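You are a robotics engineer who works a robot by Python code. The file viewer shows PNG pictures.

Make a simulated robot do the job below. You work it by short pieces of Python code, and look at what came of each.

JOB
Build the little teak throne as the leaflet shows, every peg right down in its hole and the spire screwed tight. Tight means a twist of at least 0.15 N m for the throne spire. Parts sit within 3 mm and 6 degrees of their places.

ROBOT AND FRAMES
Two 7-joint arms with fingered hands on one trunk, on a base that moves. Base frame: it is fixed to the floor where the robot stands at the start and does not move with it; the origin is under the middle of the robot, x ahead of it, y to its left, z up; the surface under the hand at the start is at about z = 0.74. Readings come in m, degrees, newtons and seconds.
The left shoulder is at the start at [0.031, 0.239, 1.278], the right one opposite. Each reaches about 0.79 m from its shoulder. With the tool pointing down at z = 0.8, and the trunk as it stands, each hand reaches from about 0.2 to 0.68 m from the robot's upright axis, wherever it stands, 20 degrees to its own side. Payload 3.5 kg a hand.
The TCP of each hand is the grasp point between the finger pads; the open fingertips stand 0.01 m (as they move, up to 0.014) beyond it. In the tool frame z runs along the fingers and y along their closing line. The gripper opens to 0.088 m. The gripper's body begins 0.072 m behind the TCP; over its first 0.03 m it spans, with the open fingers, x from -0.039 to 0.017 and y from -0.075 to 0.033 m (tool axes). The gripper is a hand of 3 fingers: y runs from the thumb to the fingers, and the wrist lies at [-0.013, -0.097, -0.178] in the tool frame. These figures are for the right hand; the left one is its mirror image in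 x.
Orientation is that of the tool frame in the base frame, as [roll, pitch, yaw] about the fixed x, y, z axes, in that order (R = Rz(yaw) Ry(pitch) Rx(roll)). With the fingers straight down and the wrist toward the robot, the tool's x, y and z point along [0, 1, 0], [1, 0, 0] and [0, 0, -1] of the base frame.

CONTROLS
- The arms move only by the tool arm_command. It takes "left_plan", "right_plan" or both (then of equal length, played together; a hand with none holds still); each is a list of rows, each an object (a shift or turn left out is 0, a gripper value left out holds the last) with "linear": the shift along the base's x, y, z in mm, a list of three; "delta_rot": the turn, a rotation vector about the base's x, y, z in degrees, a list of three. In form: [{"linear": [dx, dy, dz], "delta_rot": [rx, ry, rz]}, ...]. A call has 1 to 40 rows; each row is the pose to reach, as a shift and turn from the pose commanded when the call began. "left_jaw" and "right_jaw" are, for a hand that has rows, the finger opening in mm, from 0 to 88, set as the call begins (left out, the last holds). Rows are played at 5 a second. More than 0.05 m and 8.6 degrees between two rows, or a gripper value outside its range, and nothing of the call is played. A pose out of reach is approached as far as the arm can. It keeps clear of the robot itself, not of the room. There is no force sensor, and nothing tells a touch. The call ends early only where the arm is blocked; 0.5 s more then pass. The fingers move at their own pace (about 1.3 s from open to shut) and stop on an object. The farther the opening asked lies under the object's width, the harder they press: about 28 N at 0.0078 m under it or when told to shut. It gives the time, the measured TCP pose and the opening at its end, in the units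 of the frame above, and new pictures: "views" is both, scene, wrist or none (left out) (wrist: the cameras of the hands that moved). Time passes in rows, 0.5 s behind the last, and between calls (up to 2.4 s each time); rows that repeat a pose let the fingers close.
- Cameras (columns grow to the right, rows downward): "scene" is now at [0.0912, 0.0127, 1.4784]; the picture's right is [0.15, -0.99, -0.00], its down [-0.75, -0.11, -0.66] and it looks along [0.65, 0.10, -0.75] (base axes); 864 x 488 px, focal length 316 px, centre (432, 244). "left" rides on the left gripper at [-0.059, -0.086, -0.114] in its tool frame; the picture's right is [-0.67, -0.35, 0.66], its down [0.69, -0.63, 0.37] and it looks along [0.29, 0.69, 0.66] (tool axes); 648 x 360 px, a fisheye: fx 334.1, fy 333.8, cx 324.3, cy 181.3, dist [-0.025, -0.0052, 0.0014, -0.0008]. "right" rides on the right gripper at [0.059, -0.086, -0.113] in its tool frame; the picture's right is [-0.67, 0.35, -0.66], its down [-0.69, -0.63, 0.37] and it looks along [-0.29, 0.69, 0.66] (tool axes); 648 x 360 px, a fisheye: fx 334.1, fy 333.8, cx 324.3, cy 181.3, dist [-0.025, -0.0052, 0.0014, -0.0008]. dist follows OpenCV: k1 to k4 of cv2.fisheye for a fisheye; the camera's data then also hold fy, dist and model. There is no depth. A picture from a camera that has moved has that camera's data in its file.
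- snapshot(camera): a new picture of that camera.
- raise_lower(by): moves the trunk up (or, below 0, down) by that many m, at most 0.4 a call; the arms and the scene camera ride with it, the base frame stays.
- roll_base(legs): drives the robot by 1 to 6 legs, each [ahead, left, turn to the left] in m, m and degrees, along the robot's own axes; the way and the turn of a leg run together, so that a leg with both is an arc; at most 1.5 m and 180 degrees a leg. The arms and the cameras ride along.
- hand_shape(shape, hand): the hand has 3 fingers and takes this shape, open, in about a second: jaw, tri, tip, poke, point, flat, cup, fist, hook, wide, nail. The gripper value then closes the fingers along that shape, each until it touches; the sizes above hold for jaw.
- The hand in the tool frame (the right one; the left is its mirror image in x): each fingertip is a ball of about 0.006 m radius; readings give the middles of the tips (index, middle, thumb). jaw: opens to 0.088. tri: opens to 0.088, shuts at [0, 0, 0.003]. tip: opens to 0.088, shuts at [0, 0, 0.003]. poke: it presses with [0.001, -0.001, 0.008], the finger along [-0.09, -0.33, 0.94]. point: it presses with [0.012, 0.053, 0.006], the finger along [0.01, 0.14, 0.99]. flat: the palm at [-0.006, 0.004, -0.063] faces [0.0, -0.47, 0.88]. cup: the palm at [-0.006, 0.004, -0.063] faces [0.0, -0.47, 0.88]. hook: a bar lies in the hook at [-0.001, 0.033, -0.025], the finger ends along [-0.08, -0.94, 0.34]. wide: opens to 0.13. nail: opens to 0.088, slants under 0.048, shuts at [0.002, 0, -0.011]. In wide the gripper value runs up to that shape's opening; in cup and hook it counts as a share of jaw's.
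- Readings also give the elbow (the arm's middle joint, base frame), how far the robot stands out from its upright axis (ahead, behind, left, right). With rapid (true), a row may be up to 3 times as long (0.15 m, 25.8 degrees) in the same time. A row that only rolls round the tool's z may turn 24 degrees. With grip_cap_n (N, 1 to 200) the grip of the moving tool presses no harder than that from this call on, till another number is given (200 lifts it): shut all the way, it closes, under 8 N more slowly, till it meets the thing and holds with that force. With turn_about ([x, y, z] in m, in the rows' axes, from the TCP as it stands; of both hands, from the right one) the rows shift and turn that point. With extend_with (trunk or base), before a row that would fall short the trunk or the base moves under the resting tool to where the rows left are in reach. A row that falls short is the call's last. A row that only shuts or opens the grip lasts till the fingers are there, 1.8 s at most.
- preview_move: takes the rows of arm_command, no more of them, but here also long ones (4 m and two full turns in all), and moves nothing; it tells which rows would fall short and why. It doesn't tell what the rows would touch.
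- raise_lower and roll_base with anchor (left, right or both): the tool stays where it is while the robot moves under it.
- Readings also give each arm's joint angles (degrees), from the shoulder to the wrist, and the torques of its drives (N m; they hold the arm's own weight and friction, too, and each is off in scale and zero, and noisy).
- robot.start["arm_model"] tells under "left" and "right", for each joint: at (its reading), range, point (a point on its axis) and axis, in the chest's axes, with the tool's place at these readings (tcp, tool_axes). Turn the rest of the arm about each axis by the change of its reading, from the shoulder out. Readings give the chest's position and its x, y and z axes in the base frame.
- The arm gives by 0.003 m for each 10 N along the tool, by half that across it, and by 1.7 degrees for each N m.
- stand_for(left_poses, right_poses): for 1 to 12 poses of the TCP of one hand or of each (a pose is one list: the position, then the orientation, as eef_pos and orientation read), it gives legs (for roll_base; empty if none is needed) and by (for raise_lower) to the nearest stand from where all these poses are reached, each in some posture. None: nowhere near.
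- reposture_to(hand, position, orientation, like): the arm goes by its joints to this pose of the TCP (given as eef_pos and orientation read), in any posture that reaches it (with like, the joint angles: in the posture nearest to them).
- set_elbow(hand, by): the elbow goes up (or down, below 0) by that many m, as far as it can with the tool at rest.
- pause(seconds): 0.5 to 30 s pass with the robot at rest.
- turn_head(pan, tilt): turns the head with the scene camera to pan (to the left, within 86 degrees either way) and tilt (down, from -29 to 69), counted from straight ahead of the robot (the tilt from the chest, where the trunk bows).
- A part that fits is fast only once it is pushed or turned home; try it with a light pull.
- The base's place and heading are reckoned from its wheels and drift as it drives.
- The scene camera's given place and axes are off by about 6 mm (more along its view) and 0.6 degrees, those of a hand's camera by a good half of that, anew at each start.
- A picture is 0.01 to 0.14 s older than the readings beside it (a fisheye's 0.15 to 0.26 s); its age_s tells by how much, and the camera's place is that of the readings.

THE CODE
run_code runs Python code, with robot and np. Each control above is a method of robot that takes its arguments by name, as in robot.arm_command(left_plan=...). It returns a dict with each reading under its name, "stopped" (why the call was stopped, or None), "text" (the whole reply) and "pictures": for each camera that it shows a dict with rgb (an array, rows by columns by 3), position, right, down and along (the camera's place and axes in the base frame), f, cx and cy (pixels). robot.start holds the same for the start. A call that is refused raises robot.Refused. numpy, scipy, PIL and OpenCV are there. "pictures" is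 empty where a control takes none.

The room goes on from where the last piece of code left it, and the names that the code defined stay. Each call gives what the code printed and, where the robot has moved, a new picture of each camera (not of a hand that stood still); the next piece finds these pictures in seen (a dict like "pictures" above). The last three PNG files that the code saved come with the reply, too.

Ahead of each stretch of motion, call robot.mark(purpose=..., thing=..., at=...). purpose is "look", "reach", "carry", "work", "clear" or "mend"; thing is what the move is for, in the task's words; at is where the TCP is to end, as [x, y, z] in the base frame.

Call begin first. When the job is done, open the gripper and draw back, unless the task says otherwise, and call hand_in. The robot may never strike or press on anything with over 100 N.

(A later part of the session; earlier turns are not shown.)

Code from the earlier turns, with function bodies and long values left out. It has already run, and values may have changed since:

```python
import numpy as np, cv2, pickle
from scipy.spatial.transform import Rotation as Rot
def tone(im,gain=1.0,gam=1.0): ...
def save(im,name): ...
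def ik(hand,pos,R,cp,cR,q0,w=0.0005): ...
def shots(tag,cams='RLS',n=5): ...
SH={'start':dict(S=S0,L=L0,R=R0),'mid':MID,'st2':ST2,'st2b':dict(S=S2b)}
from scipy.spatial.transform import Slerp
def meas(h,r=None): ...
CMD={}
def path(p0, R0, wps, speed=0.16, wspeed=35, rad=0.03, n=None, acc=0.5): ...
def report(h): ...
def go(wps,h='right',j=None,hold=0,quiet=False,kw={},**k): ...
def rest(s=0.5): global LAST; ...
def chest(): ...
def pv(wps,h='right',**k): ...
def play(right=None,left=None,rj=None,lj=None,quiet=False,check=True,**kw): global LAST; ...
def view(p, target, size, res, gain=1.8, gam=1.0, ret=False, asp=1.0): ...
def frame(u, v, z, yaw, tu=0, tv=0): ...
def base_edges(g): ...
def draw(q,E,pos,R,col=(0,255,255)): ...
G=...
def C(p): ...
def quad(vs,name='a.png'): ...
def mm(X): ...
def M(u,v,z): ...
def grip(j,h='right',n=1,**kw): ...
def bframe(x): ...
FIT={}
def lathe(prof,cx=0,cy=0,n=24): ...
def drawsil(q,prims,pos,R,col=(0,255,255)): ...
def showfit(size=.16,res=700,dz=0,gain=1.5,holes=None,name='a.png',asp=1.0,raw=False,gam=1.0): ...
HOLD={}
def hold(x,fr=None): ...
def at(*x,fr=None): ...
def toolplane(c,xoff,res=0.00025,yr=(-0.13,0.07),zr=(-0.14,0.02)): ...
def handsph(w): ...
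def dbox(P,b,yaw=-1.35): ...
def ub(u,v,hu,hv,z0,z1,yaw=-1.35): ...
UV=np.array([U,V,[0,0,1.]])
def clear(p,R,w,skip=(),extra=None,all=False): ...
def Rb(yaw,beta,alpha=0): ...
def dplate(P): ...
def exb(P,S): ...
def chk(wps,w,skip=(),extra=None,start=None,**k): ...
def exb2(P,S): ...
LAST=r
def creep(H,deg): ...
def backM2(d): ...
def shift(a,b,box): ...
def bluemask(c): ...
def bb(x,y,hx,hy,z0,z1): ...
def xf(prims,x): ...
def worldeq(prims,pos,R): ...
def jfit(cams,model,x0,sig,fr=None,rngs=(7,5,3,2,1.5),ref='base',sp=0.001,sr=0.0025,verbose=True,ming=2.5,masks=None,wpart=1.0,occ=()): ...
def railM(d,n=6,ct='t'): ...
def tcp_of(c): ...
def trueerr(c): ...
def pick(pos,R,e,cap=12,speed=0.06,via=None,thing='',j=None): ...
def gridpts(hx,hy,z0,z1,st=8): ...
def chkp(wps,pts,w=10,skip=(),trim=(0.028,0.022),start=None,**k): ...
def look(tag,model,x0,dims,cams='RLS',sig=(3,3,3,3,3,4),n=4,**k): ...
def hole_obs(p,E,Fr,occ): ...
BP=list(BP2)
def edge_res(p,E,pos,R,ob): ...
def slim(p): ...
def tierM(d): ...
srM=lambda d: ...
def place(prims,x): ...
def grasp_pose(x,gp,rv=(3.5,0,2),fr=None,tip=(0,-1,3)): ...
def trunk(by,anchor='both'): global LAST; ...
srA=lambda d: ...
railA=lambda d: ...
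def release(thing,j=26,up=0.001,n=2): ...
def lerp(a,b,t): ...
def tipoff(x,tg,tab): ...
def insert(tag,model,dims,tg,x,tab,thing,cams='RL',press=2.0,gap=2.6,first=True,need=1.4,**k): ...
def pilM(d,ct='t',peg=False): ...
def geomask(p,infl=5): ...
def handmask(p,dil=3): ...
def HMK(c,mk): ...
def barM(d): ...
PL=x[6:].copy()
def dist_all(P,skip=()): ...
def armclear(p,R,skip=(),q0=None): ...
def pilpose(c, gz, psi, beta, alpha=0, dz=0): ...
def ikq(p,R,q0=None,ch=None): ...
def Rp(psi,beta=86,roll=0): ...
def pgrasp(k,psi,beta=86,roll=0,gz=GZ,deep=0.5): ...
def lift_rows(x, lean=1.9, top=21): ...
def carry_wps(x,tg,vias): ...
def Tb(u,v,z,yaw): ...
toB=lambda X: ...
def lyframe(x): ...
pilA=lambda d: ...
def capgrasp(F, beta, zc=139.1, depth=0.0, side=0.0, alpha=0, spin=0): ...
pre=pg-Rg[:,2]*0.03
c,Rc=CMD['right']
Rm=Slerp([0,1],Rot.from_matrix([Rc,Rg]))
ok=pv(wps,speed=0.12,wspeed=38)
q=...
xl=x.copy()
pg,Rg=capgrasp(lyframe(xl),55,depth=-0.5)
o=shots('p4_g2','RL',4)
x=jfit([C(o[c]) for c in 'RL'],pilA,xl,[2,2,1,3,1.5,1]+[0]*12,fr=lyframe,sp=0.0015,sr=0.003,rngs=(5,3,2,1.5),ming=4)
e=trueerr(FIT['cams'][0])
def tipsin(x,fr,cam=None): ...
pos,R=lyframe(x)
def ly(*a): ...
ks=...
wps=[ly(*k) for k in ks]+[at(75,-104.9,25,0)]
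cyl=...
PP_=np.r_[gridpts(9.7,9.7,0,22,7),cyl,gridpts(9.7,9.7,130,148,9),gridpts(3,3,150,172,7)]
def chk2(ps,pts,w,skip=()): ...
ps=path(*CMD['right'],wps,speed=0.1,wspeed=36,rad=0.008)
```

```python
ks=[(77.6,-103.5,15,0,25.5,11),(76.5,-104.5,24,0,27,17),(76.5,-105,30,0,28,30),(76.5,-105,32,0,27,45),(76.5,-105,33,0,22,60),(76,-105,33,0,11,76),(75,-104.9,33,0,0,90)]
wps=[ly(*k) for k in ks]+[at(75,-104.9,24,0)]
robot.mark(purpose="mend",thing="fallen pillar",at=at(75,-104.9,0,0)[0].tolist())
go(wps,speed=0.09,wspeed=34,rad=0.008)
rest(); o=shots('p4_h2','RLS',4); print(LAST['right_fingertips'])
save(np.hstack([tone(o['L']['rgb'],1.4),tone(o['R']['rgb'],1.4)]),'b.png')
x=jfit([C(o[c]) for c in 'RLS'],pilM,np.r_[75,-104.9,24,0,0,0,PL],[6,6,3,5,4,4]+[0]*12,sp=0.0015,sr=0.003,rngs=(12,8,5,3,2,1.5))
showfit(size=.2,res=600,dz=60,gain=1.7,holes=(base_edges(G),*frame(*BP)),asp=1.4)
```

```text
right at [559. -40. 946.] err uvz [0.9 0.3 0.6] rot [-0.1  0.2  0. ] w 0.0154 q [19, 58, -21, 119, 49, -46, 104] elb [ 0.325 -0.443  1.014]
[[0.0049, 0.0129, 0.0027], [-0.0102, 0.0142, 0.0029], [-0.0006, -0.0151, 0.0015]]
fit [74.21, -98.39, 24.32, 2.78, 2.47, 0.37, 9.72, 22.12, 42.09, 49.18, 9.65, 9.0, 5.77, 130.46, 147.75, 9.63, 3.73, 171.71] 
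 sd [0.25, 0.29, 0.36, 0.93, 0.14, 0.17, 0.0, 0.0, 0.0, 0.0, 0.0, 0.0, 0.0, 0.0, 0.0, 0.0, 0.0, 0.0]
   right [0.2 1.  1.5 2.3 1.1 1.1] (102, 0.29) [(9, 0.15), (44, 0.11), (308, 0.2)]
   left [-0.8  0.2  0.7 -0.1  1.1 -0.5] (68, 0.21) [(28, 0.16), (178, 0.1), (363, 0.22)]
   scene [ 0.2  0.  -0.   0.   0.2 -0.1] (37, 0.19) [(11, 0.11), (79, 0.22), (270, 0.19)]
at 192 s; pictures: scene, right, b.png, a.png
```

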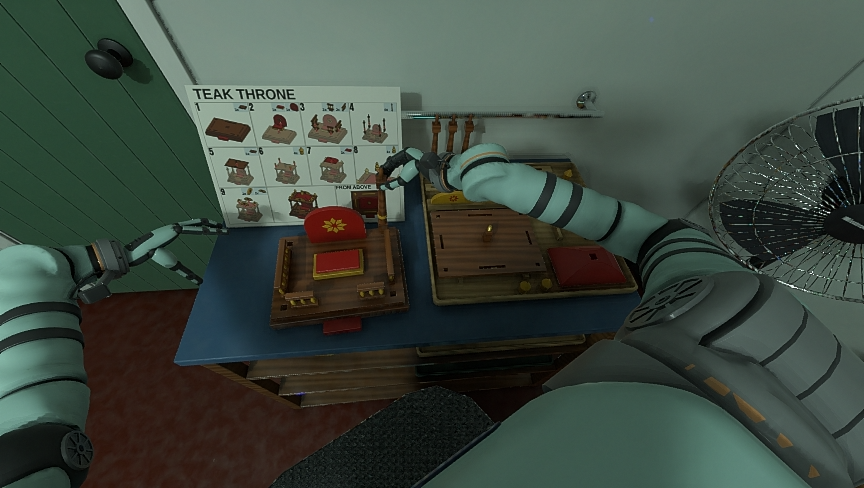

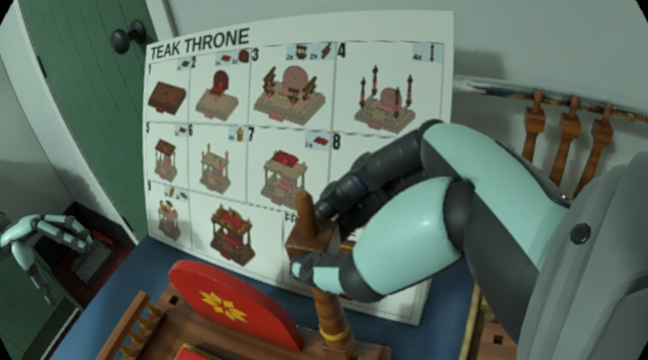

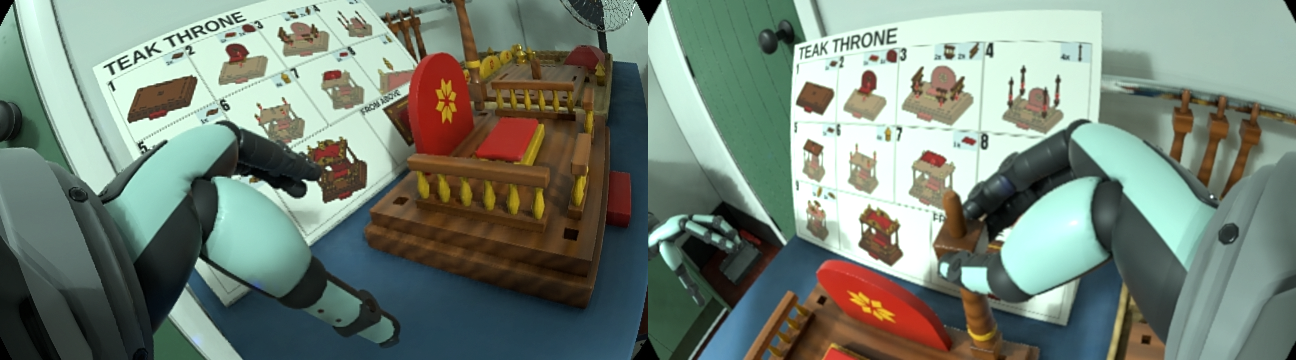

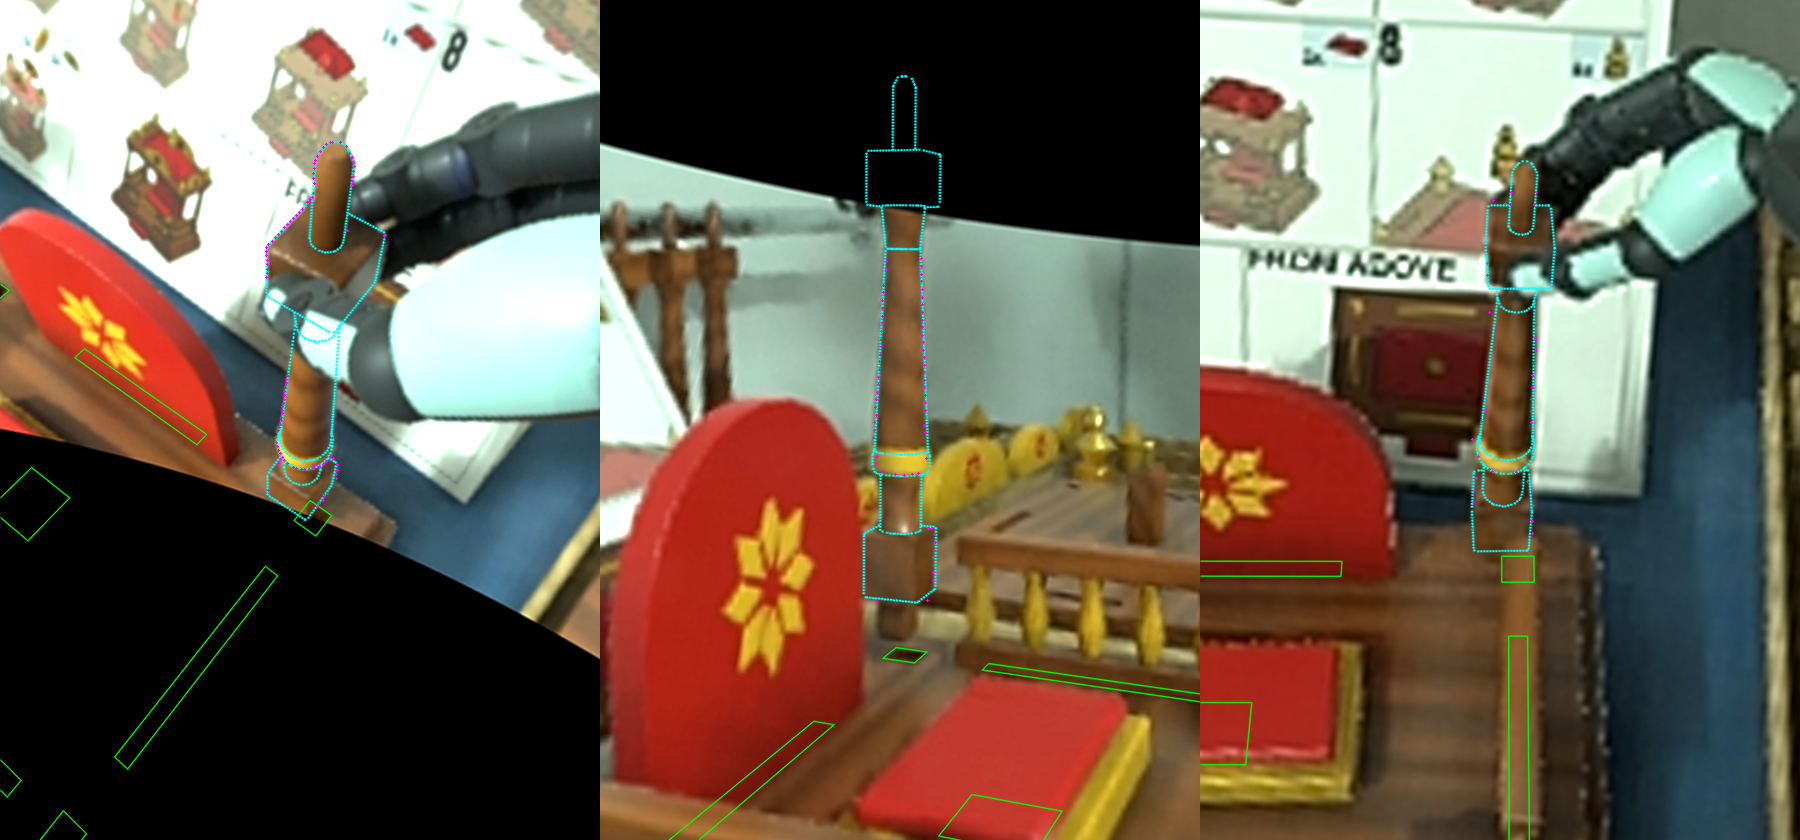

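```python
cR_,cL_,cS=FIT['cams']; pos,R=bframe(x)
v=view(cL_,pos,0.07,900,gain=2.5,ret=True); raw=v['rgb'].copy()
drawsil(v,pilM(PL)+[(lathe([(5.3,0),(5.3,-13),(3.8,-15.5)]),'a')],pos,R); draw(v,base_edges(G),*frame(*BP),col=(0,255,0))
quad([v['rgb'],raw],'a.png')
```

```text
at 192 s; pictures: a.png
```

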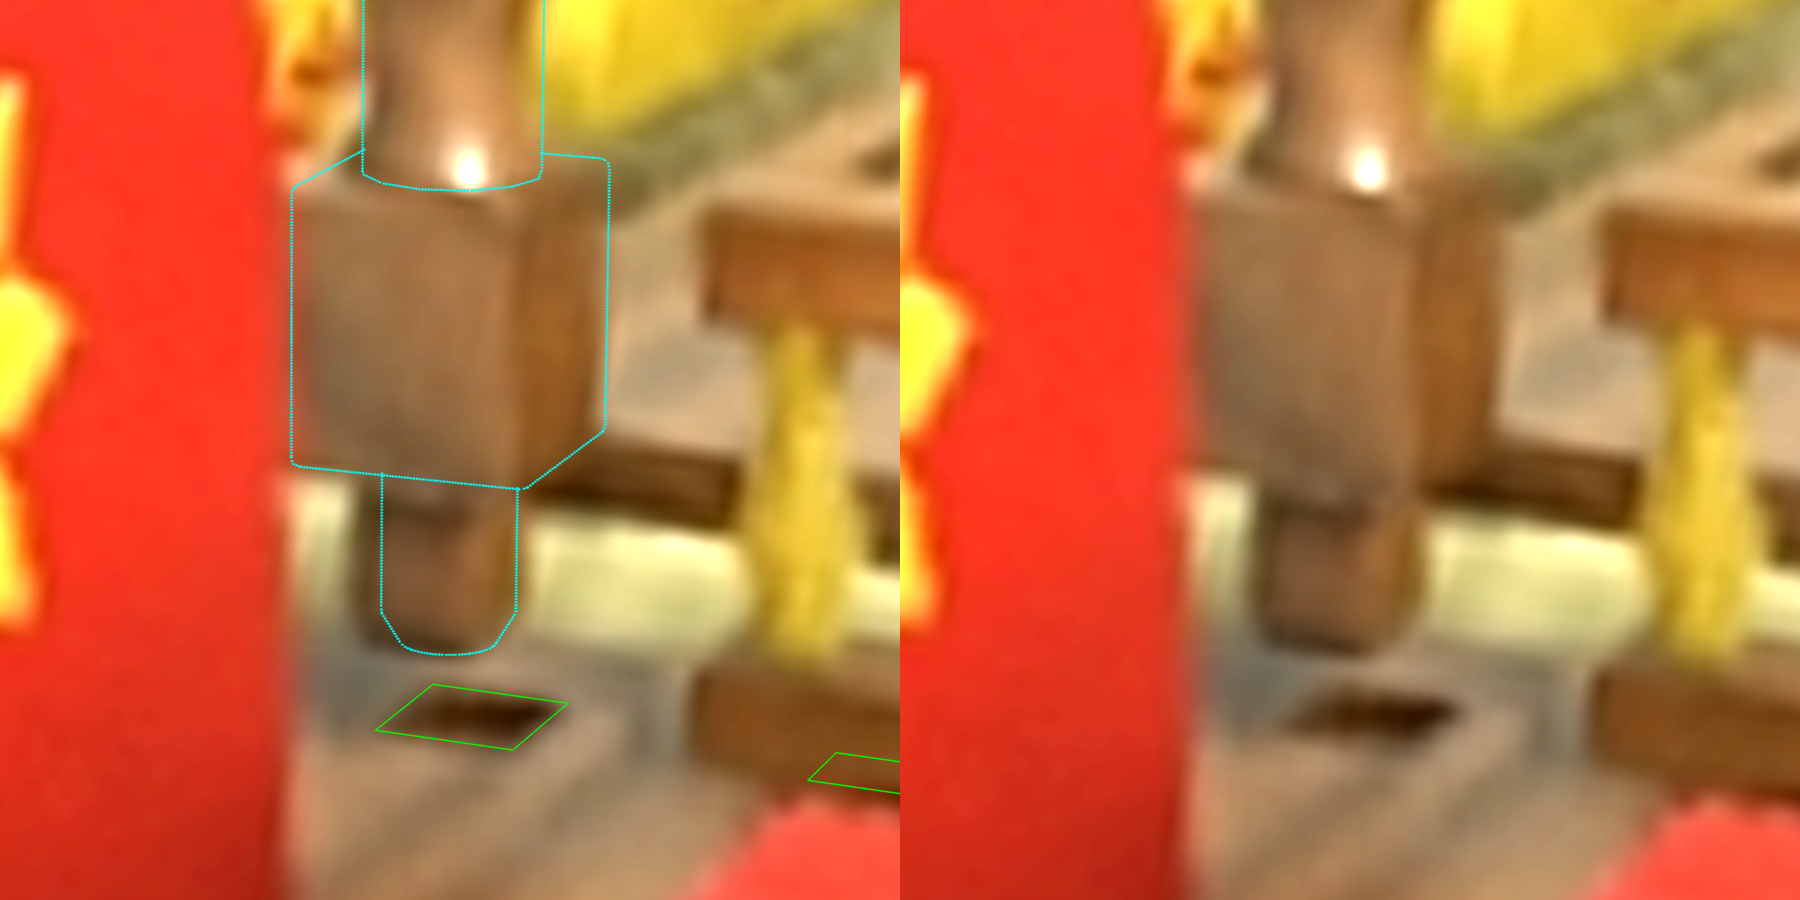

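```python
def sqpeg(h,L,ch=1.5,cw=1.0):
    return np.array([[a*w,b*w,z] for a in(-1,1) for b in(-1,1) for w,z in((h,0.01),(h,-L+ch),(h-cw,-L))])/1000
def pilP(d,obs=False):
    out=pilM(d,'a')
    return out+[(sqpeg(d[12],d[13]),'a' if obs else None)]
xs=jfit([C(o[c]) for c in 'RLS'],lambda d:pilP(d,True),np.r_[x[:6],PL,5.4,14.5],[2,2,2,4,2,2]+[0]*12+[0.5,1.5],sp=0.0015,sr=0.003,rngs=(3,2,1.5,1.5),ming=4)
showfit(size=.09,res=600,dz=10,gain=2,holes=(base_edges(G),*frame(*BP)),asp=1.3)
```

```text
fit [74.6, -98.22, 24.07, 1.25, 2.56, 0.29, 9.72, 22.12, 42.09, 49.18, 9.65, 9.0, 5.77, 130.46, 147.75, 9.63, 3.73, 171.71, 5.41, 14.79] 
 sd [0.22, 0.26, 0.33, 0.94, 0.13, 0.14, 0.0, 0.0, 0.0, 0.0, 0.0, 0.0, 0.0, 0.0, 0.0, 0.0, 0.0, 0.0, 0.26, 0.58]
   right [0.3 1.3 2.2 2.4 0.2 1.7] (102, 0.26) [(9, 0.15), (43, 0.1), (296, 0.16)]
   left [-0.8  0.3  0.8  0.2  1.2 -1. ] (88, 0.17) [(28, 0.17), (178, 0.09), (342, 0.21)]
   scene [ 0.2 -0.   0.  -0.   0.2 -0.1] (57, 0.24) [(11, 0.12), (79, 0.21), (260, 0.19)]
at 192 s; pictures: a.png
```

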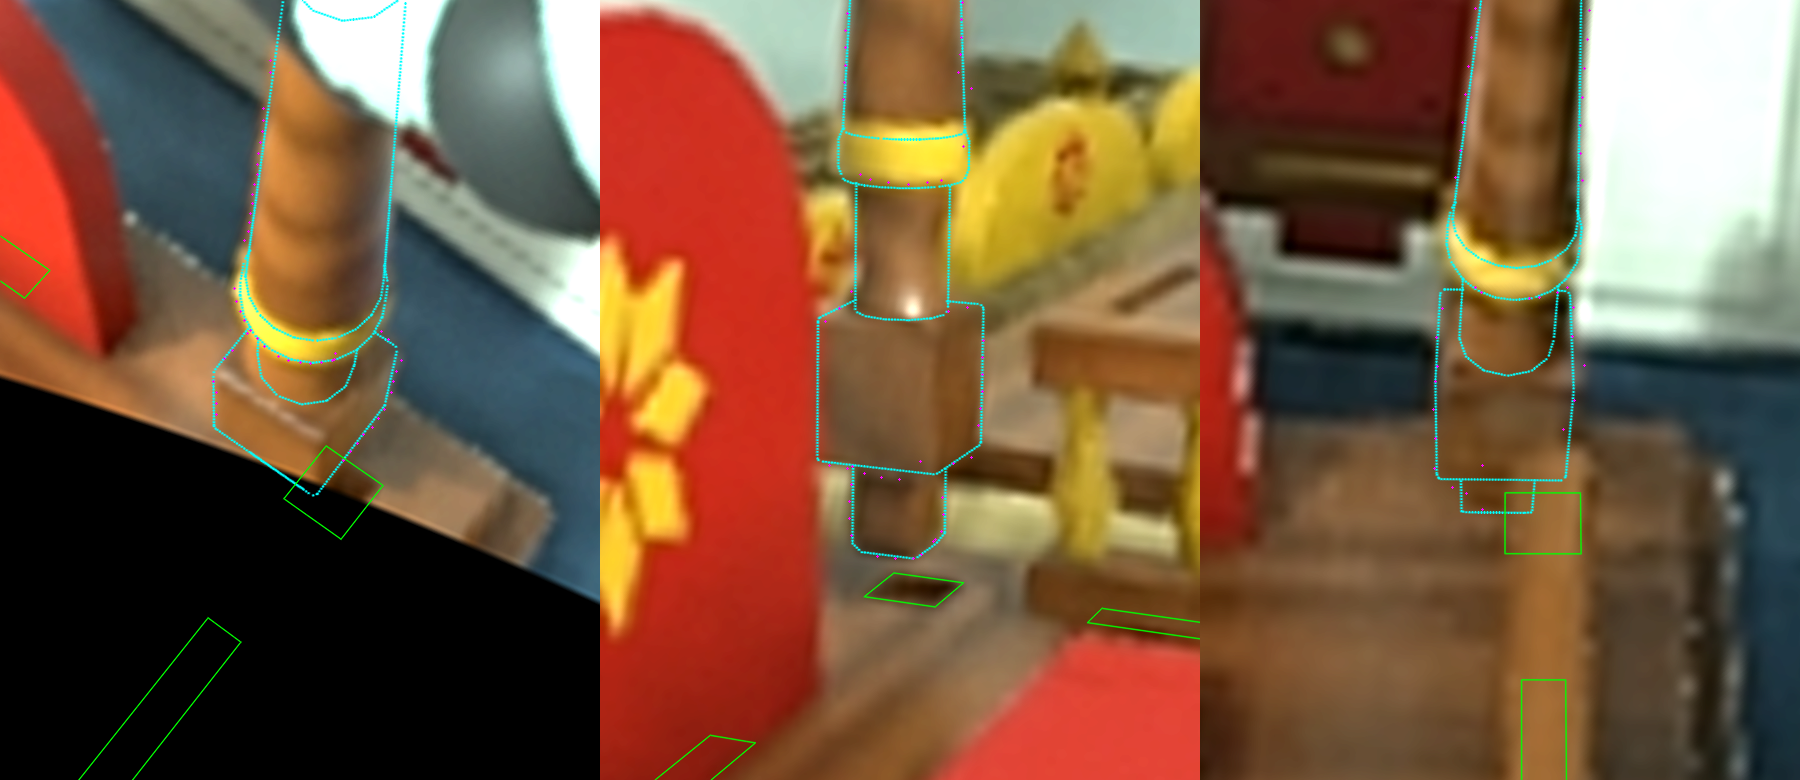

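```python
def pilQ(d): return pilM(d,'a')+[(sqpeg(5.4,14.5),'a',lambda X:(X[:,2]>-8)&(X[:,2]<-1.5))]
def pilD(d): return pilM(d,'a')
def insert(tag,model,dims,tg,x,tab,thing,cams='RL',press=2.0,gap=2.6,first=True,need=1.4,mdown=None,tol=1.3,**k):
    tg=list(tg)+[0]*(6-len(tg)); k.setdefault('ming',4); Z=lambda z: tg[:2]+[tg[2]+z]+tg[3:]
    if first:
        hold(x); z0=x[2]-tg[2]; z1=tab+gap
        play(right=[at(*lerp(x[:6],Z(z0-0.15*(z0-z1)),0.6)),at(*Z(z0-0.35*(z0-z1))),at(*Z(z0-0.72*(z0-z1))),at(*Z(z1))],quiet=True)
        x=look(tag+'_h2',model,Z(z1),dims,cams=cams,rngs=(4,3,2,1.5),verbose=False,**k); e=tipoff(x,tg,tab); print('over',x[:6].round(2),'tip',e.round(2))
        if np.abs(e[:2]).max()>tol or abs(x[3]-tg[3])>2.5: return False,x
    hold(x); z0=x[2]-tg[2]
    play(right=[at(*Z(z0-0.6)),at(*Z(min(z0-1.5,tab+0.5))),at(*Z(tab-1.5)),at(*Z(tab-3.5))],quiet=True)
    x=look(tag+'_i',model,Z(tab-2.5),dims,cams=cams,rngs=(5,3,2,1.5),verbose=False,**k); e=tipoff(x,tg,tab); print('enter',x[:6].round(2),'tip',e.round(2))
    if e[2]>-need: return False,x
    robot.mark(purpose="work",thing=thing,at=at(*tg)[0].tolist())
    c,Rc=CMD['right']; go([(c-[0,0,(min(x[2]-tg[2],tab-3)+press)/1000],Rc)],speed=0.02,n=4)
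    x=look(tag+'_d',mdown or model,Z(0.3),dims,cams=cams,rngs=(5,3,2,1.5),verbose=False,**k); print('down',x[:6].round(2))
    return abs(x[2]-tg[2])<1.3,x
x=np.r_[xs[:6],PL]; x[3]=1.0
ok,x=insert('p4',pilQ,PL,[75,-104.9,0,0],x,14.5,'pillar',cams='RLS',mdown=pilD)
print(ok); showfit(size=.09,res=600,dz=10,gain=2,holes=(base_edges(G),*frame(*BP)),asp=1.0,raw=True)
```

```text
part in tool [-111.9    0.7   89. ] [  0.9 -52.3  -1.5]
over [ 7.4600e+01 -1.0514e+02  1.6960e+01  4.0000e-02 -2.0000e-02  3.0000e-01] tip [-0.48 -0.25  2.46]
part in tool [-112.1    0.3   88.9] [  1.2 -52.4  -1.4]
enter [  76.75 -107.71   15.61   -1.15   -1.46   -0.96] tip [ 1.99 -3.18  1.12]
False
at 195 s; pictures: scene, right, a.png
```

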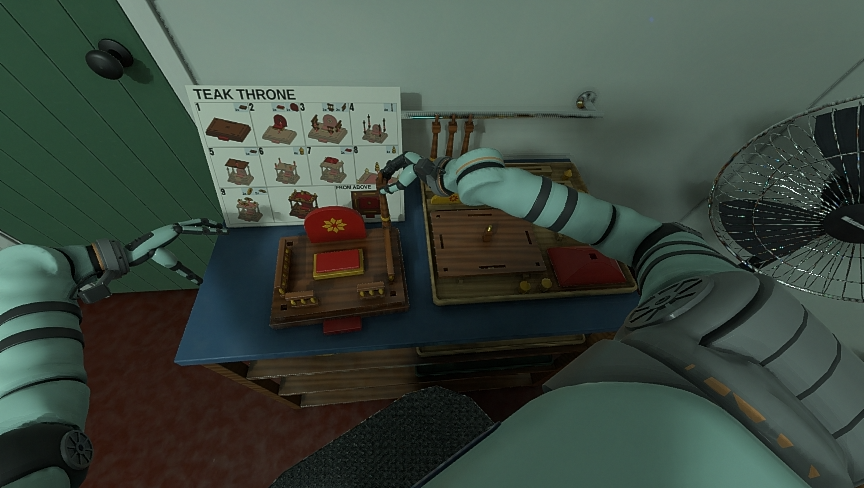

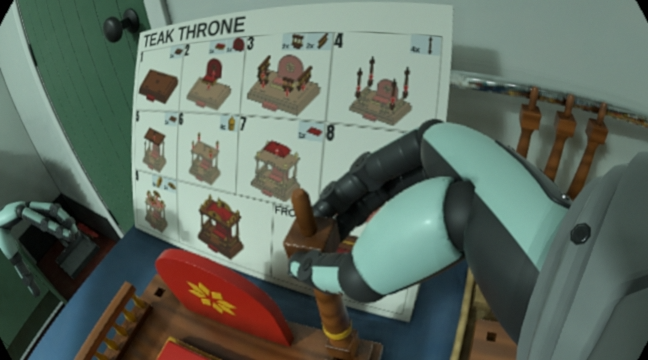

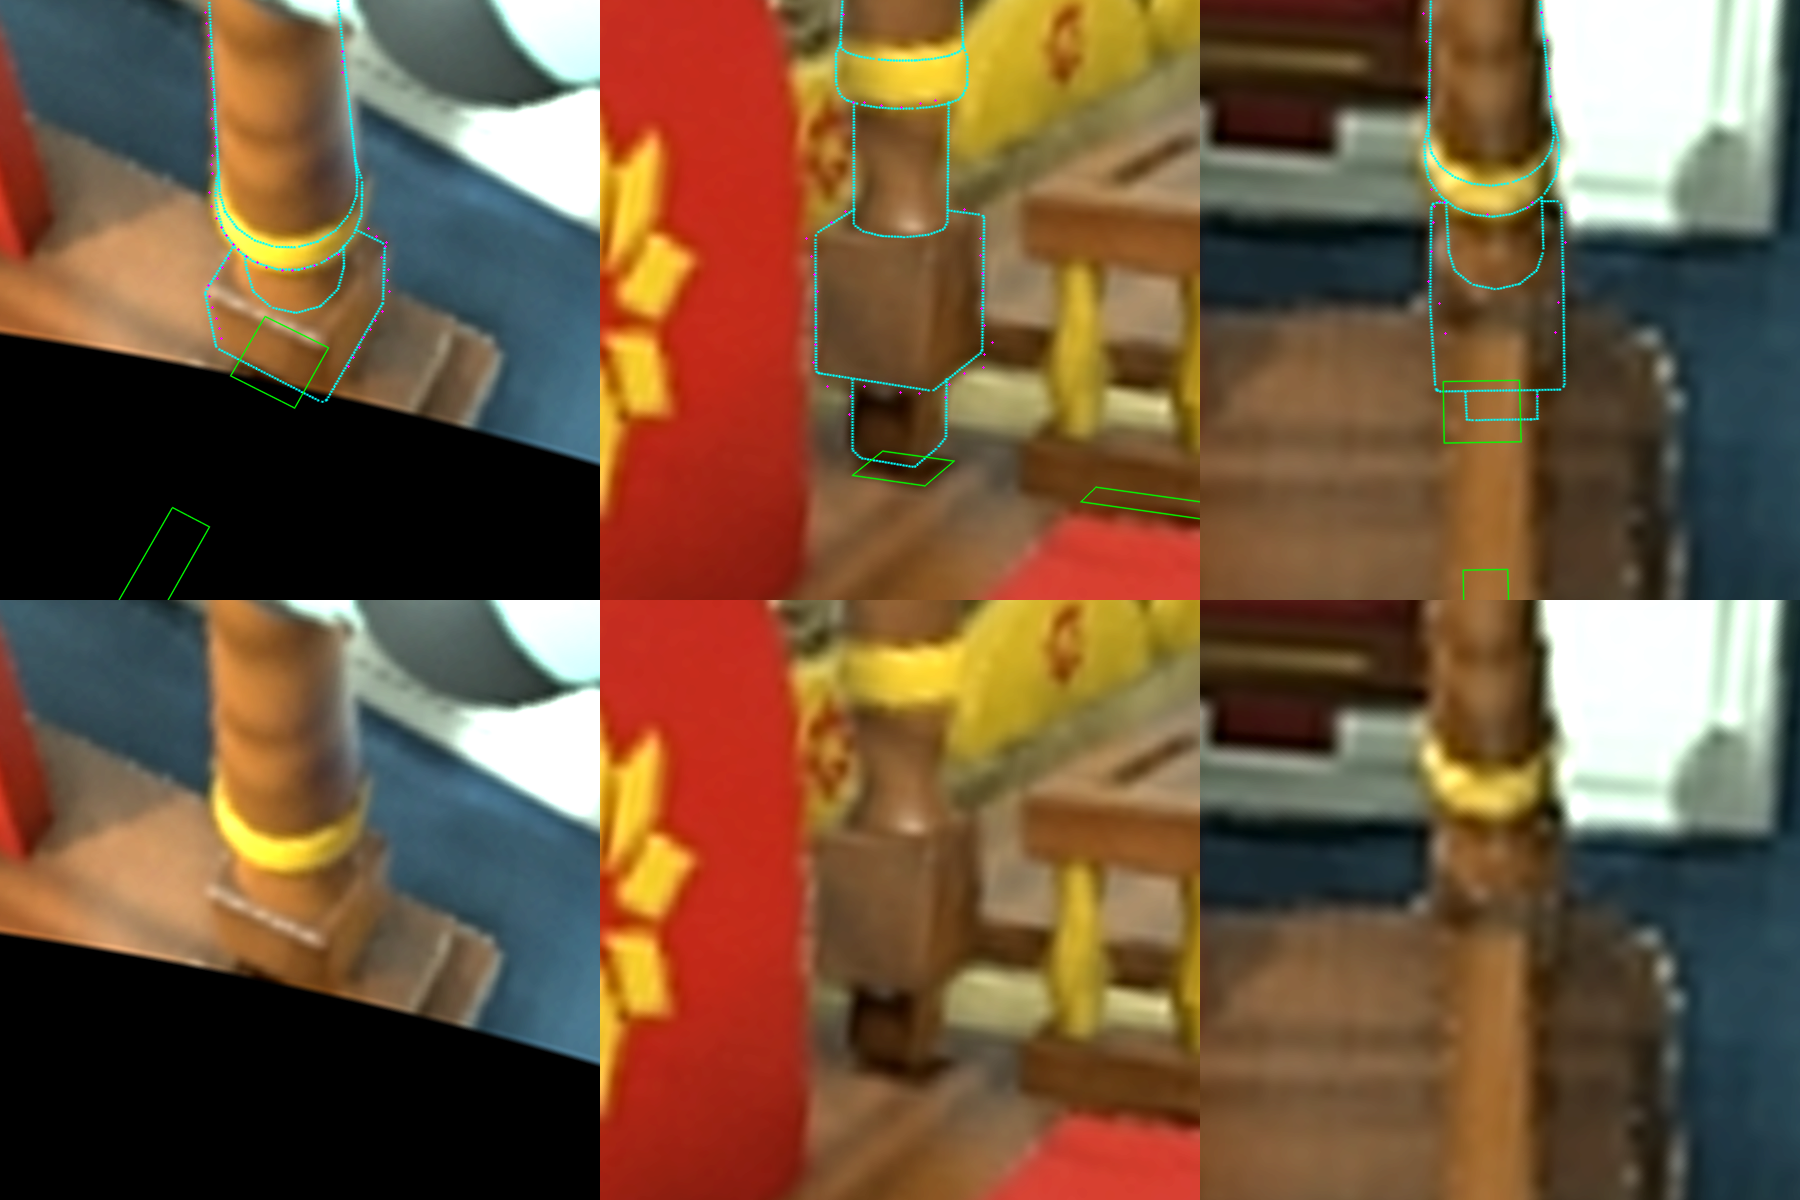

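```python
report('right'); print(LAST['right_fingertips']); trueerr(FIT['cams'][0]); hold(x)
for t in ('p4_h2','p4_i'):
    r=SH[t]['R']['rd']; p,R=meas('right',r); print(t,mm(p),Rot.from_matrix(R@CMD['right'][1].T).as_rotvec(degrees=True).round(2),r['right_gripper_width'],r.get('right_joint angles'))
a=SH['p4_h2']['R']['rgb']; b=SH['p4_i']['R']['rgb']
f=lambda im: cv2.resize(tone(im[170:360,260:420],1.8),None,fx=5,fy=5,interpolation=cv2.INTER_CUBIC)
A_,B_=f(a),f(b); Cc=A_.copy(); Cc[...,1:]=B_[...,:1]; Cc[...,0]=A_[...,0]
save(np.hstack([A_,B_]),'a.png'); save(Cc,'b.png')
```

```text
right at [557.2 -39.5 937.1] err uvz [-0.   0.9  4.4] rot [-0.3  0.1  0.2] w 0.016 q [19, 57, -21, 119, 47, -49, 105] elb [ 0.322 -0.44   1.01 ]
[[0.0049, 0.0129, 0.0027], [-0.0085, 0.0138, 0.0021], [-0.0007, -0.014, 0.0022]]
true tcp - cmd [2.2 0.4 2.2] [-0.03  0.16  0.16]
part in tool [-110.2    2.2   83.9] [ -0.2 -53.8  -0.8]
p4_h2 [558.7 -40.  940.2] [-0.56  0.58 -0.04] 0.0154 [19.3, 57.7, -21.3, 119.0, 47.8, -49.4, 105.9]
p4_i [557.2 -39.5 937.1] [-0.34  0.07  0.15] 0.016 [18.9, 57.0, -21.4, 118.6, 46.6, -48.6, 105.3]
at 195 s; pictures: a.png, b.png
```

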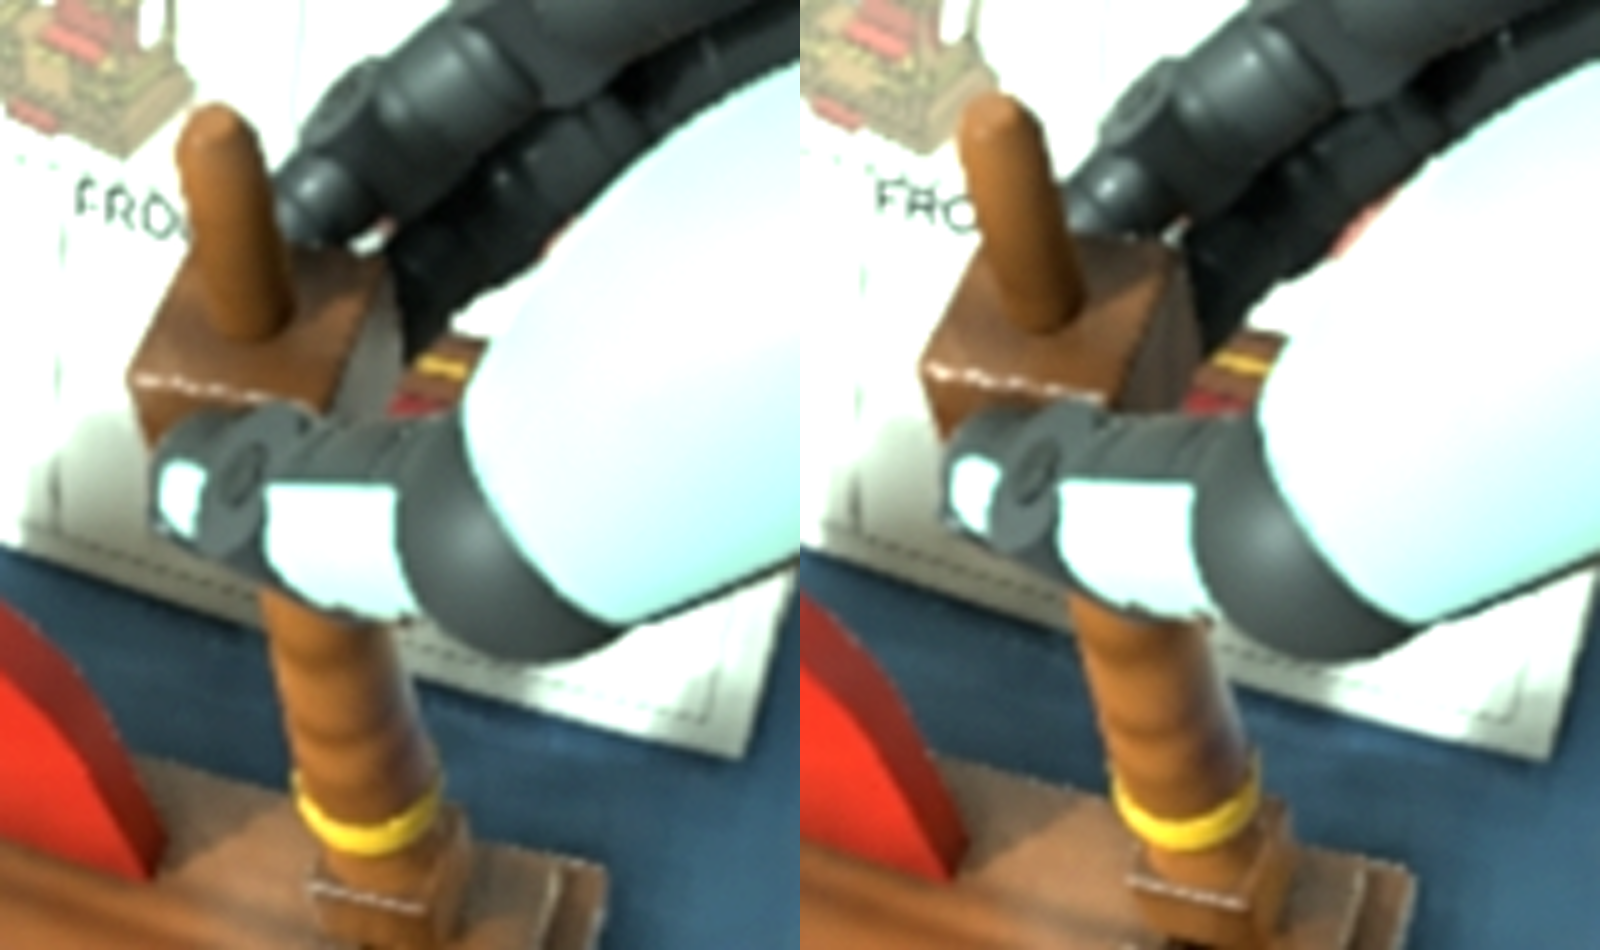

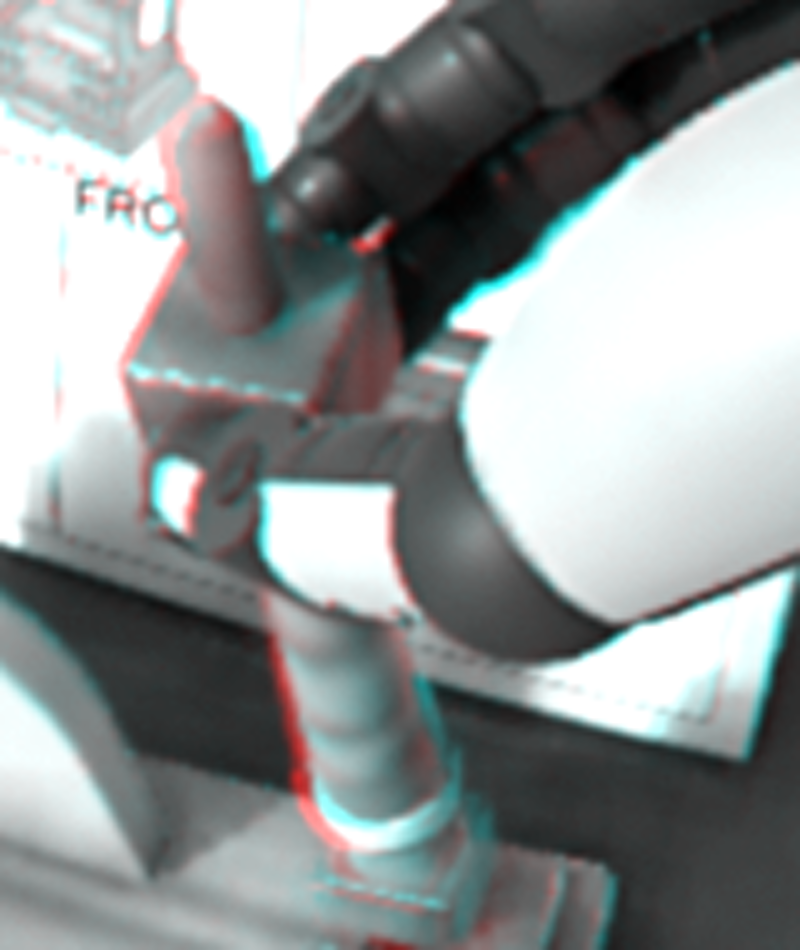

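```python
robot.mark(purpose="mend",thing="pillar",at=at(75,-104.9,0,0)[0].tolist())
c,Rc=CMD['right']
# unloaded in-hand pose: as measured, but 2.4 mm lower than now relative to the command
xu=x.copy(); xu[2]-=2.6; hold(xu)
play(right=[(c+[0,0,0.003],Rc),at(76.5,-107.3,18.5,-1,-1.3,-0.8),at(75.5,-105.6,19.3,-.3,-.4,-.2),at(75,-104.9,18.5),at(75,-104.9,17.6)],rj=14.5,grip_cap_n=200)
x=look('p4_h3',pilQ,[75,-104.9,18],PL,cams='RLS',rngs=(6,4,3,2,1.5),ming=4); print(tipoff(x,[75,-104.9,0,0,0,0],15).round(2)); hold(x); print(LAST['right_gripper_width'])
showfit(size=.09,res=600,dz=10,gain=2,holes=(base_edges(G),*frame(*BP)),asp=1.0,raw=True)
```

```text
part in tool [-112.2    2.2   85.5] [ -0.2 -53.8  -0.8]
right at [559.5 -41.3 937.5] err uvz [1.6 0.  0.2] rot [-0.3 -0.1 -0.3] w 0.0173 q [19, 58, -21, 118, 49, -46, 104] elb [ 0.322 -0.445  1.01 ]
fit [76.92, -103.29, 15.9, 1.25, 0.71, -0.54, 9.72, 22.12, 42.09, 49.18, 9.65, 9.0, 5.77, 130.46, 147.75, 9.63, 3.73, 171.71] 
 sd [0.22, 0.27, 0.31, 0.9, 0.13, 0.14, 0.0, 0.0, 0.0, 0.0, 0.0, 0.0, 0.0, 0.0, 0.0, 0.0, 0.0, 0.0]
   right [ 0.1  0.6  1.9  0.7 -0.   2.2] (114, 0.24) [(6, 0.2), (39, 0.1), (300, 0.18)]
   left [-0.6  0.7 -0.2 -1.5  1.4  1. ] (79, 0.15) [(26, 0.16), (161, 0.11), (346, 0.21)]
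   scene [ 0.1 -0.  -0.4  0.1  0.5 -0.4] (52, 0.22) [(11, 0.14), (78, 0.24), (255, 0.18)]
[2.06 1.8  0.9 ]
part in tool [-112.6    4.1   87.8] [ -0.1 -53.1  -2.2]
0.0144
at 197 s; pictures: scene, a.png
```

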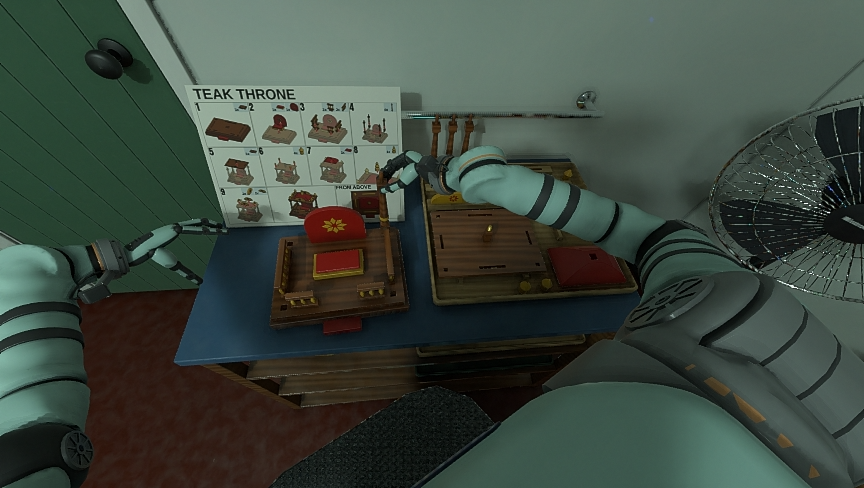

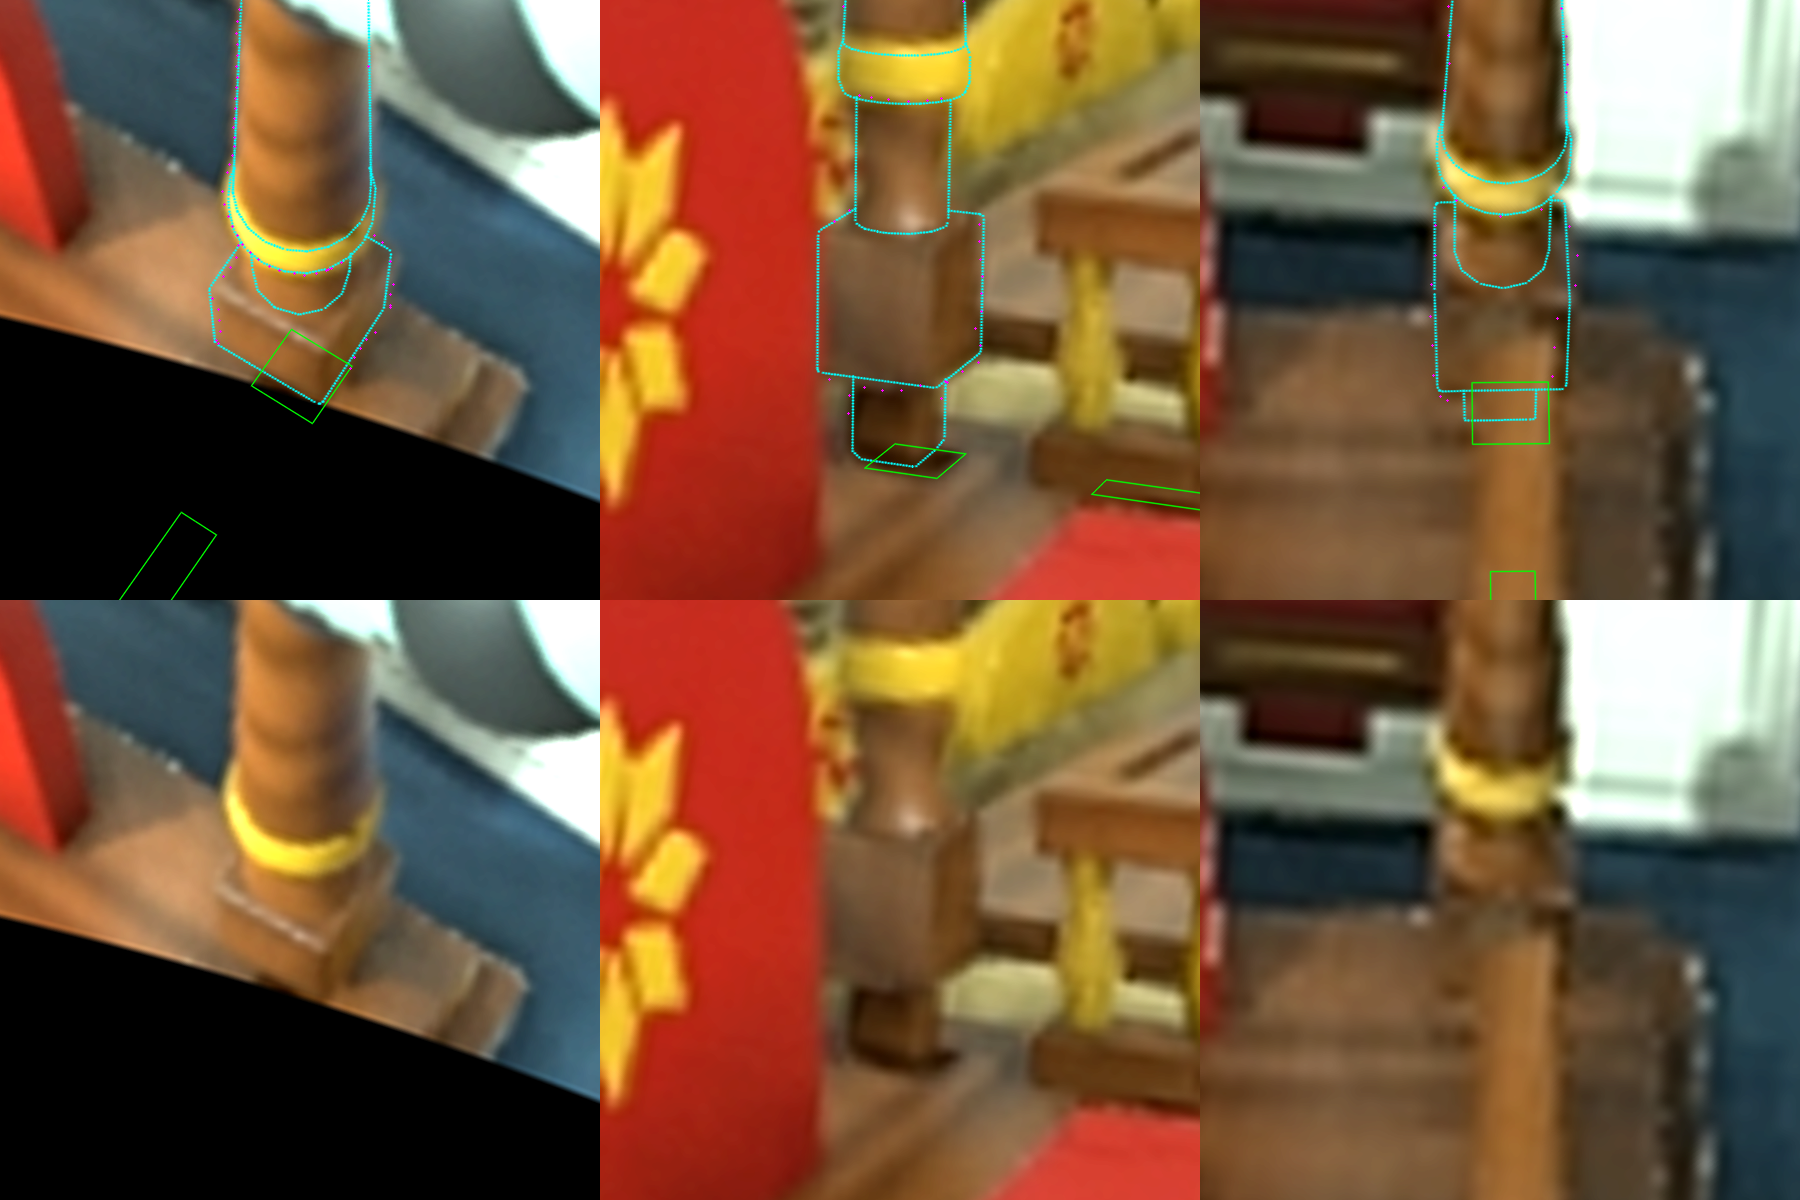

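```python
print(LAST['right_fingertips']); tipsin(x,bframe,FIT['cams'][0])
f=lambda im: cv2.resize(tone(im[170:360,260:420],1.6),None,fx=3.7,fy=3.7,interpolation=cv2.INTER_CUBIC)
save(np.hstack([f(SH[t]['R']['rgb']) for t in ('p4_h2','p4_i','p4_h3')]),'a.png')
pos,R=bframe(x)
save(np.hstack([view(C(SH[t]['S']),pos+[0,0,0.14],0.1,590,gain=2) for t in ('p4_h2','p4_i','p4_h3')]),'b.png')
```

```text
[[0.0043, 0.0129, 0.0039], [-0.0101, 0.0145, 0.0028], [-0.0008, -0.0133, 0.0029]]
tips in part frame [[14.2, 2.8, 143.3], [15.2, -6.8, 132.4], [-12.2, -0.2, 140.3]]
at 197 s; pictures: a.png, b.png
```

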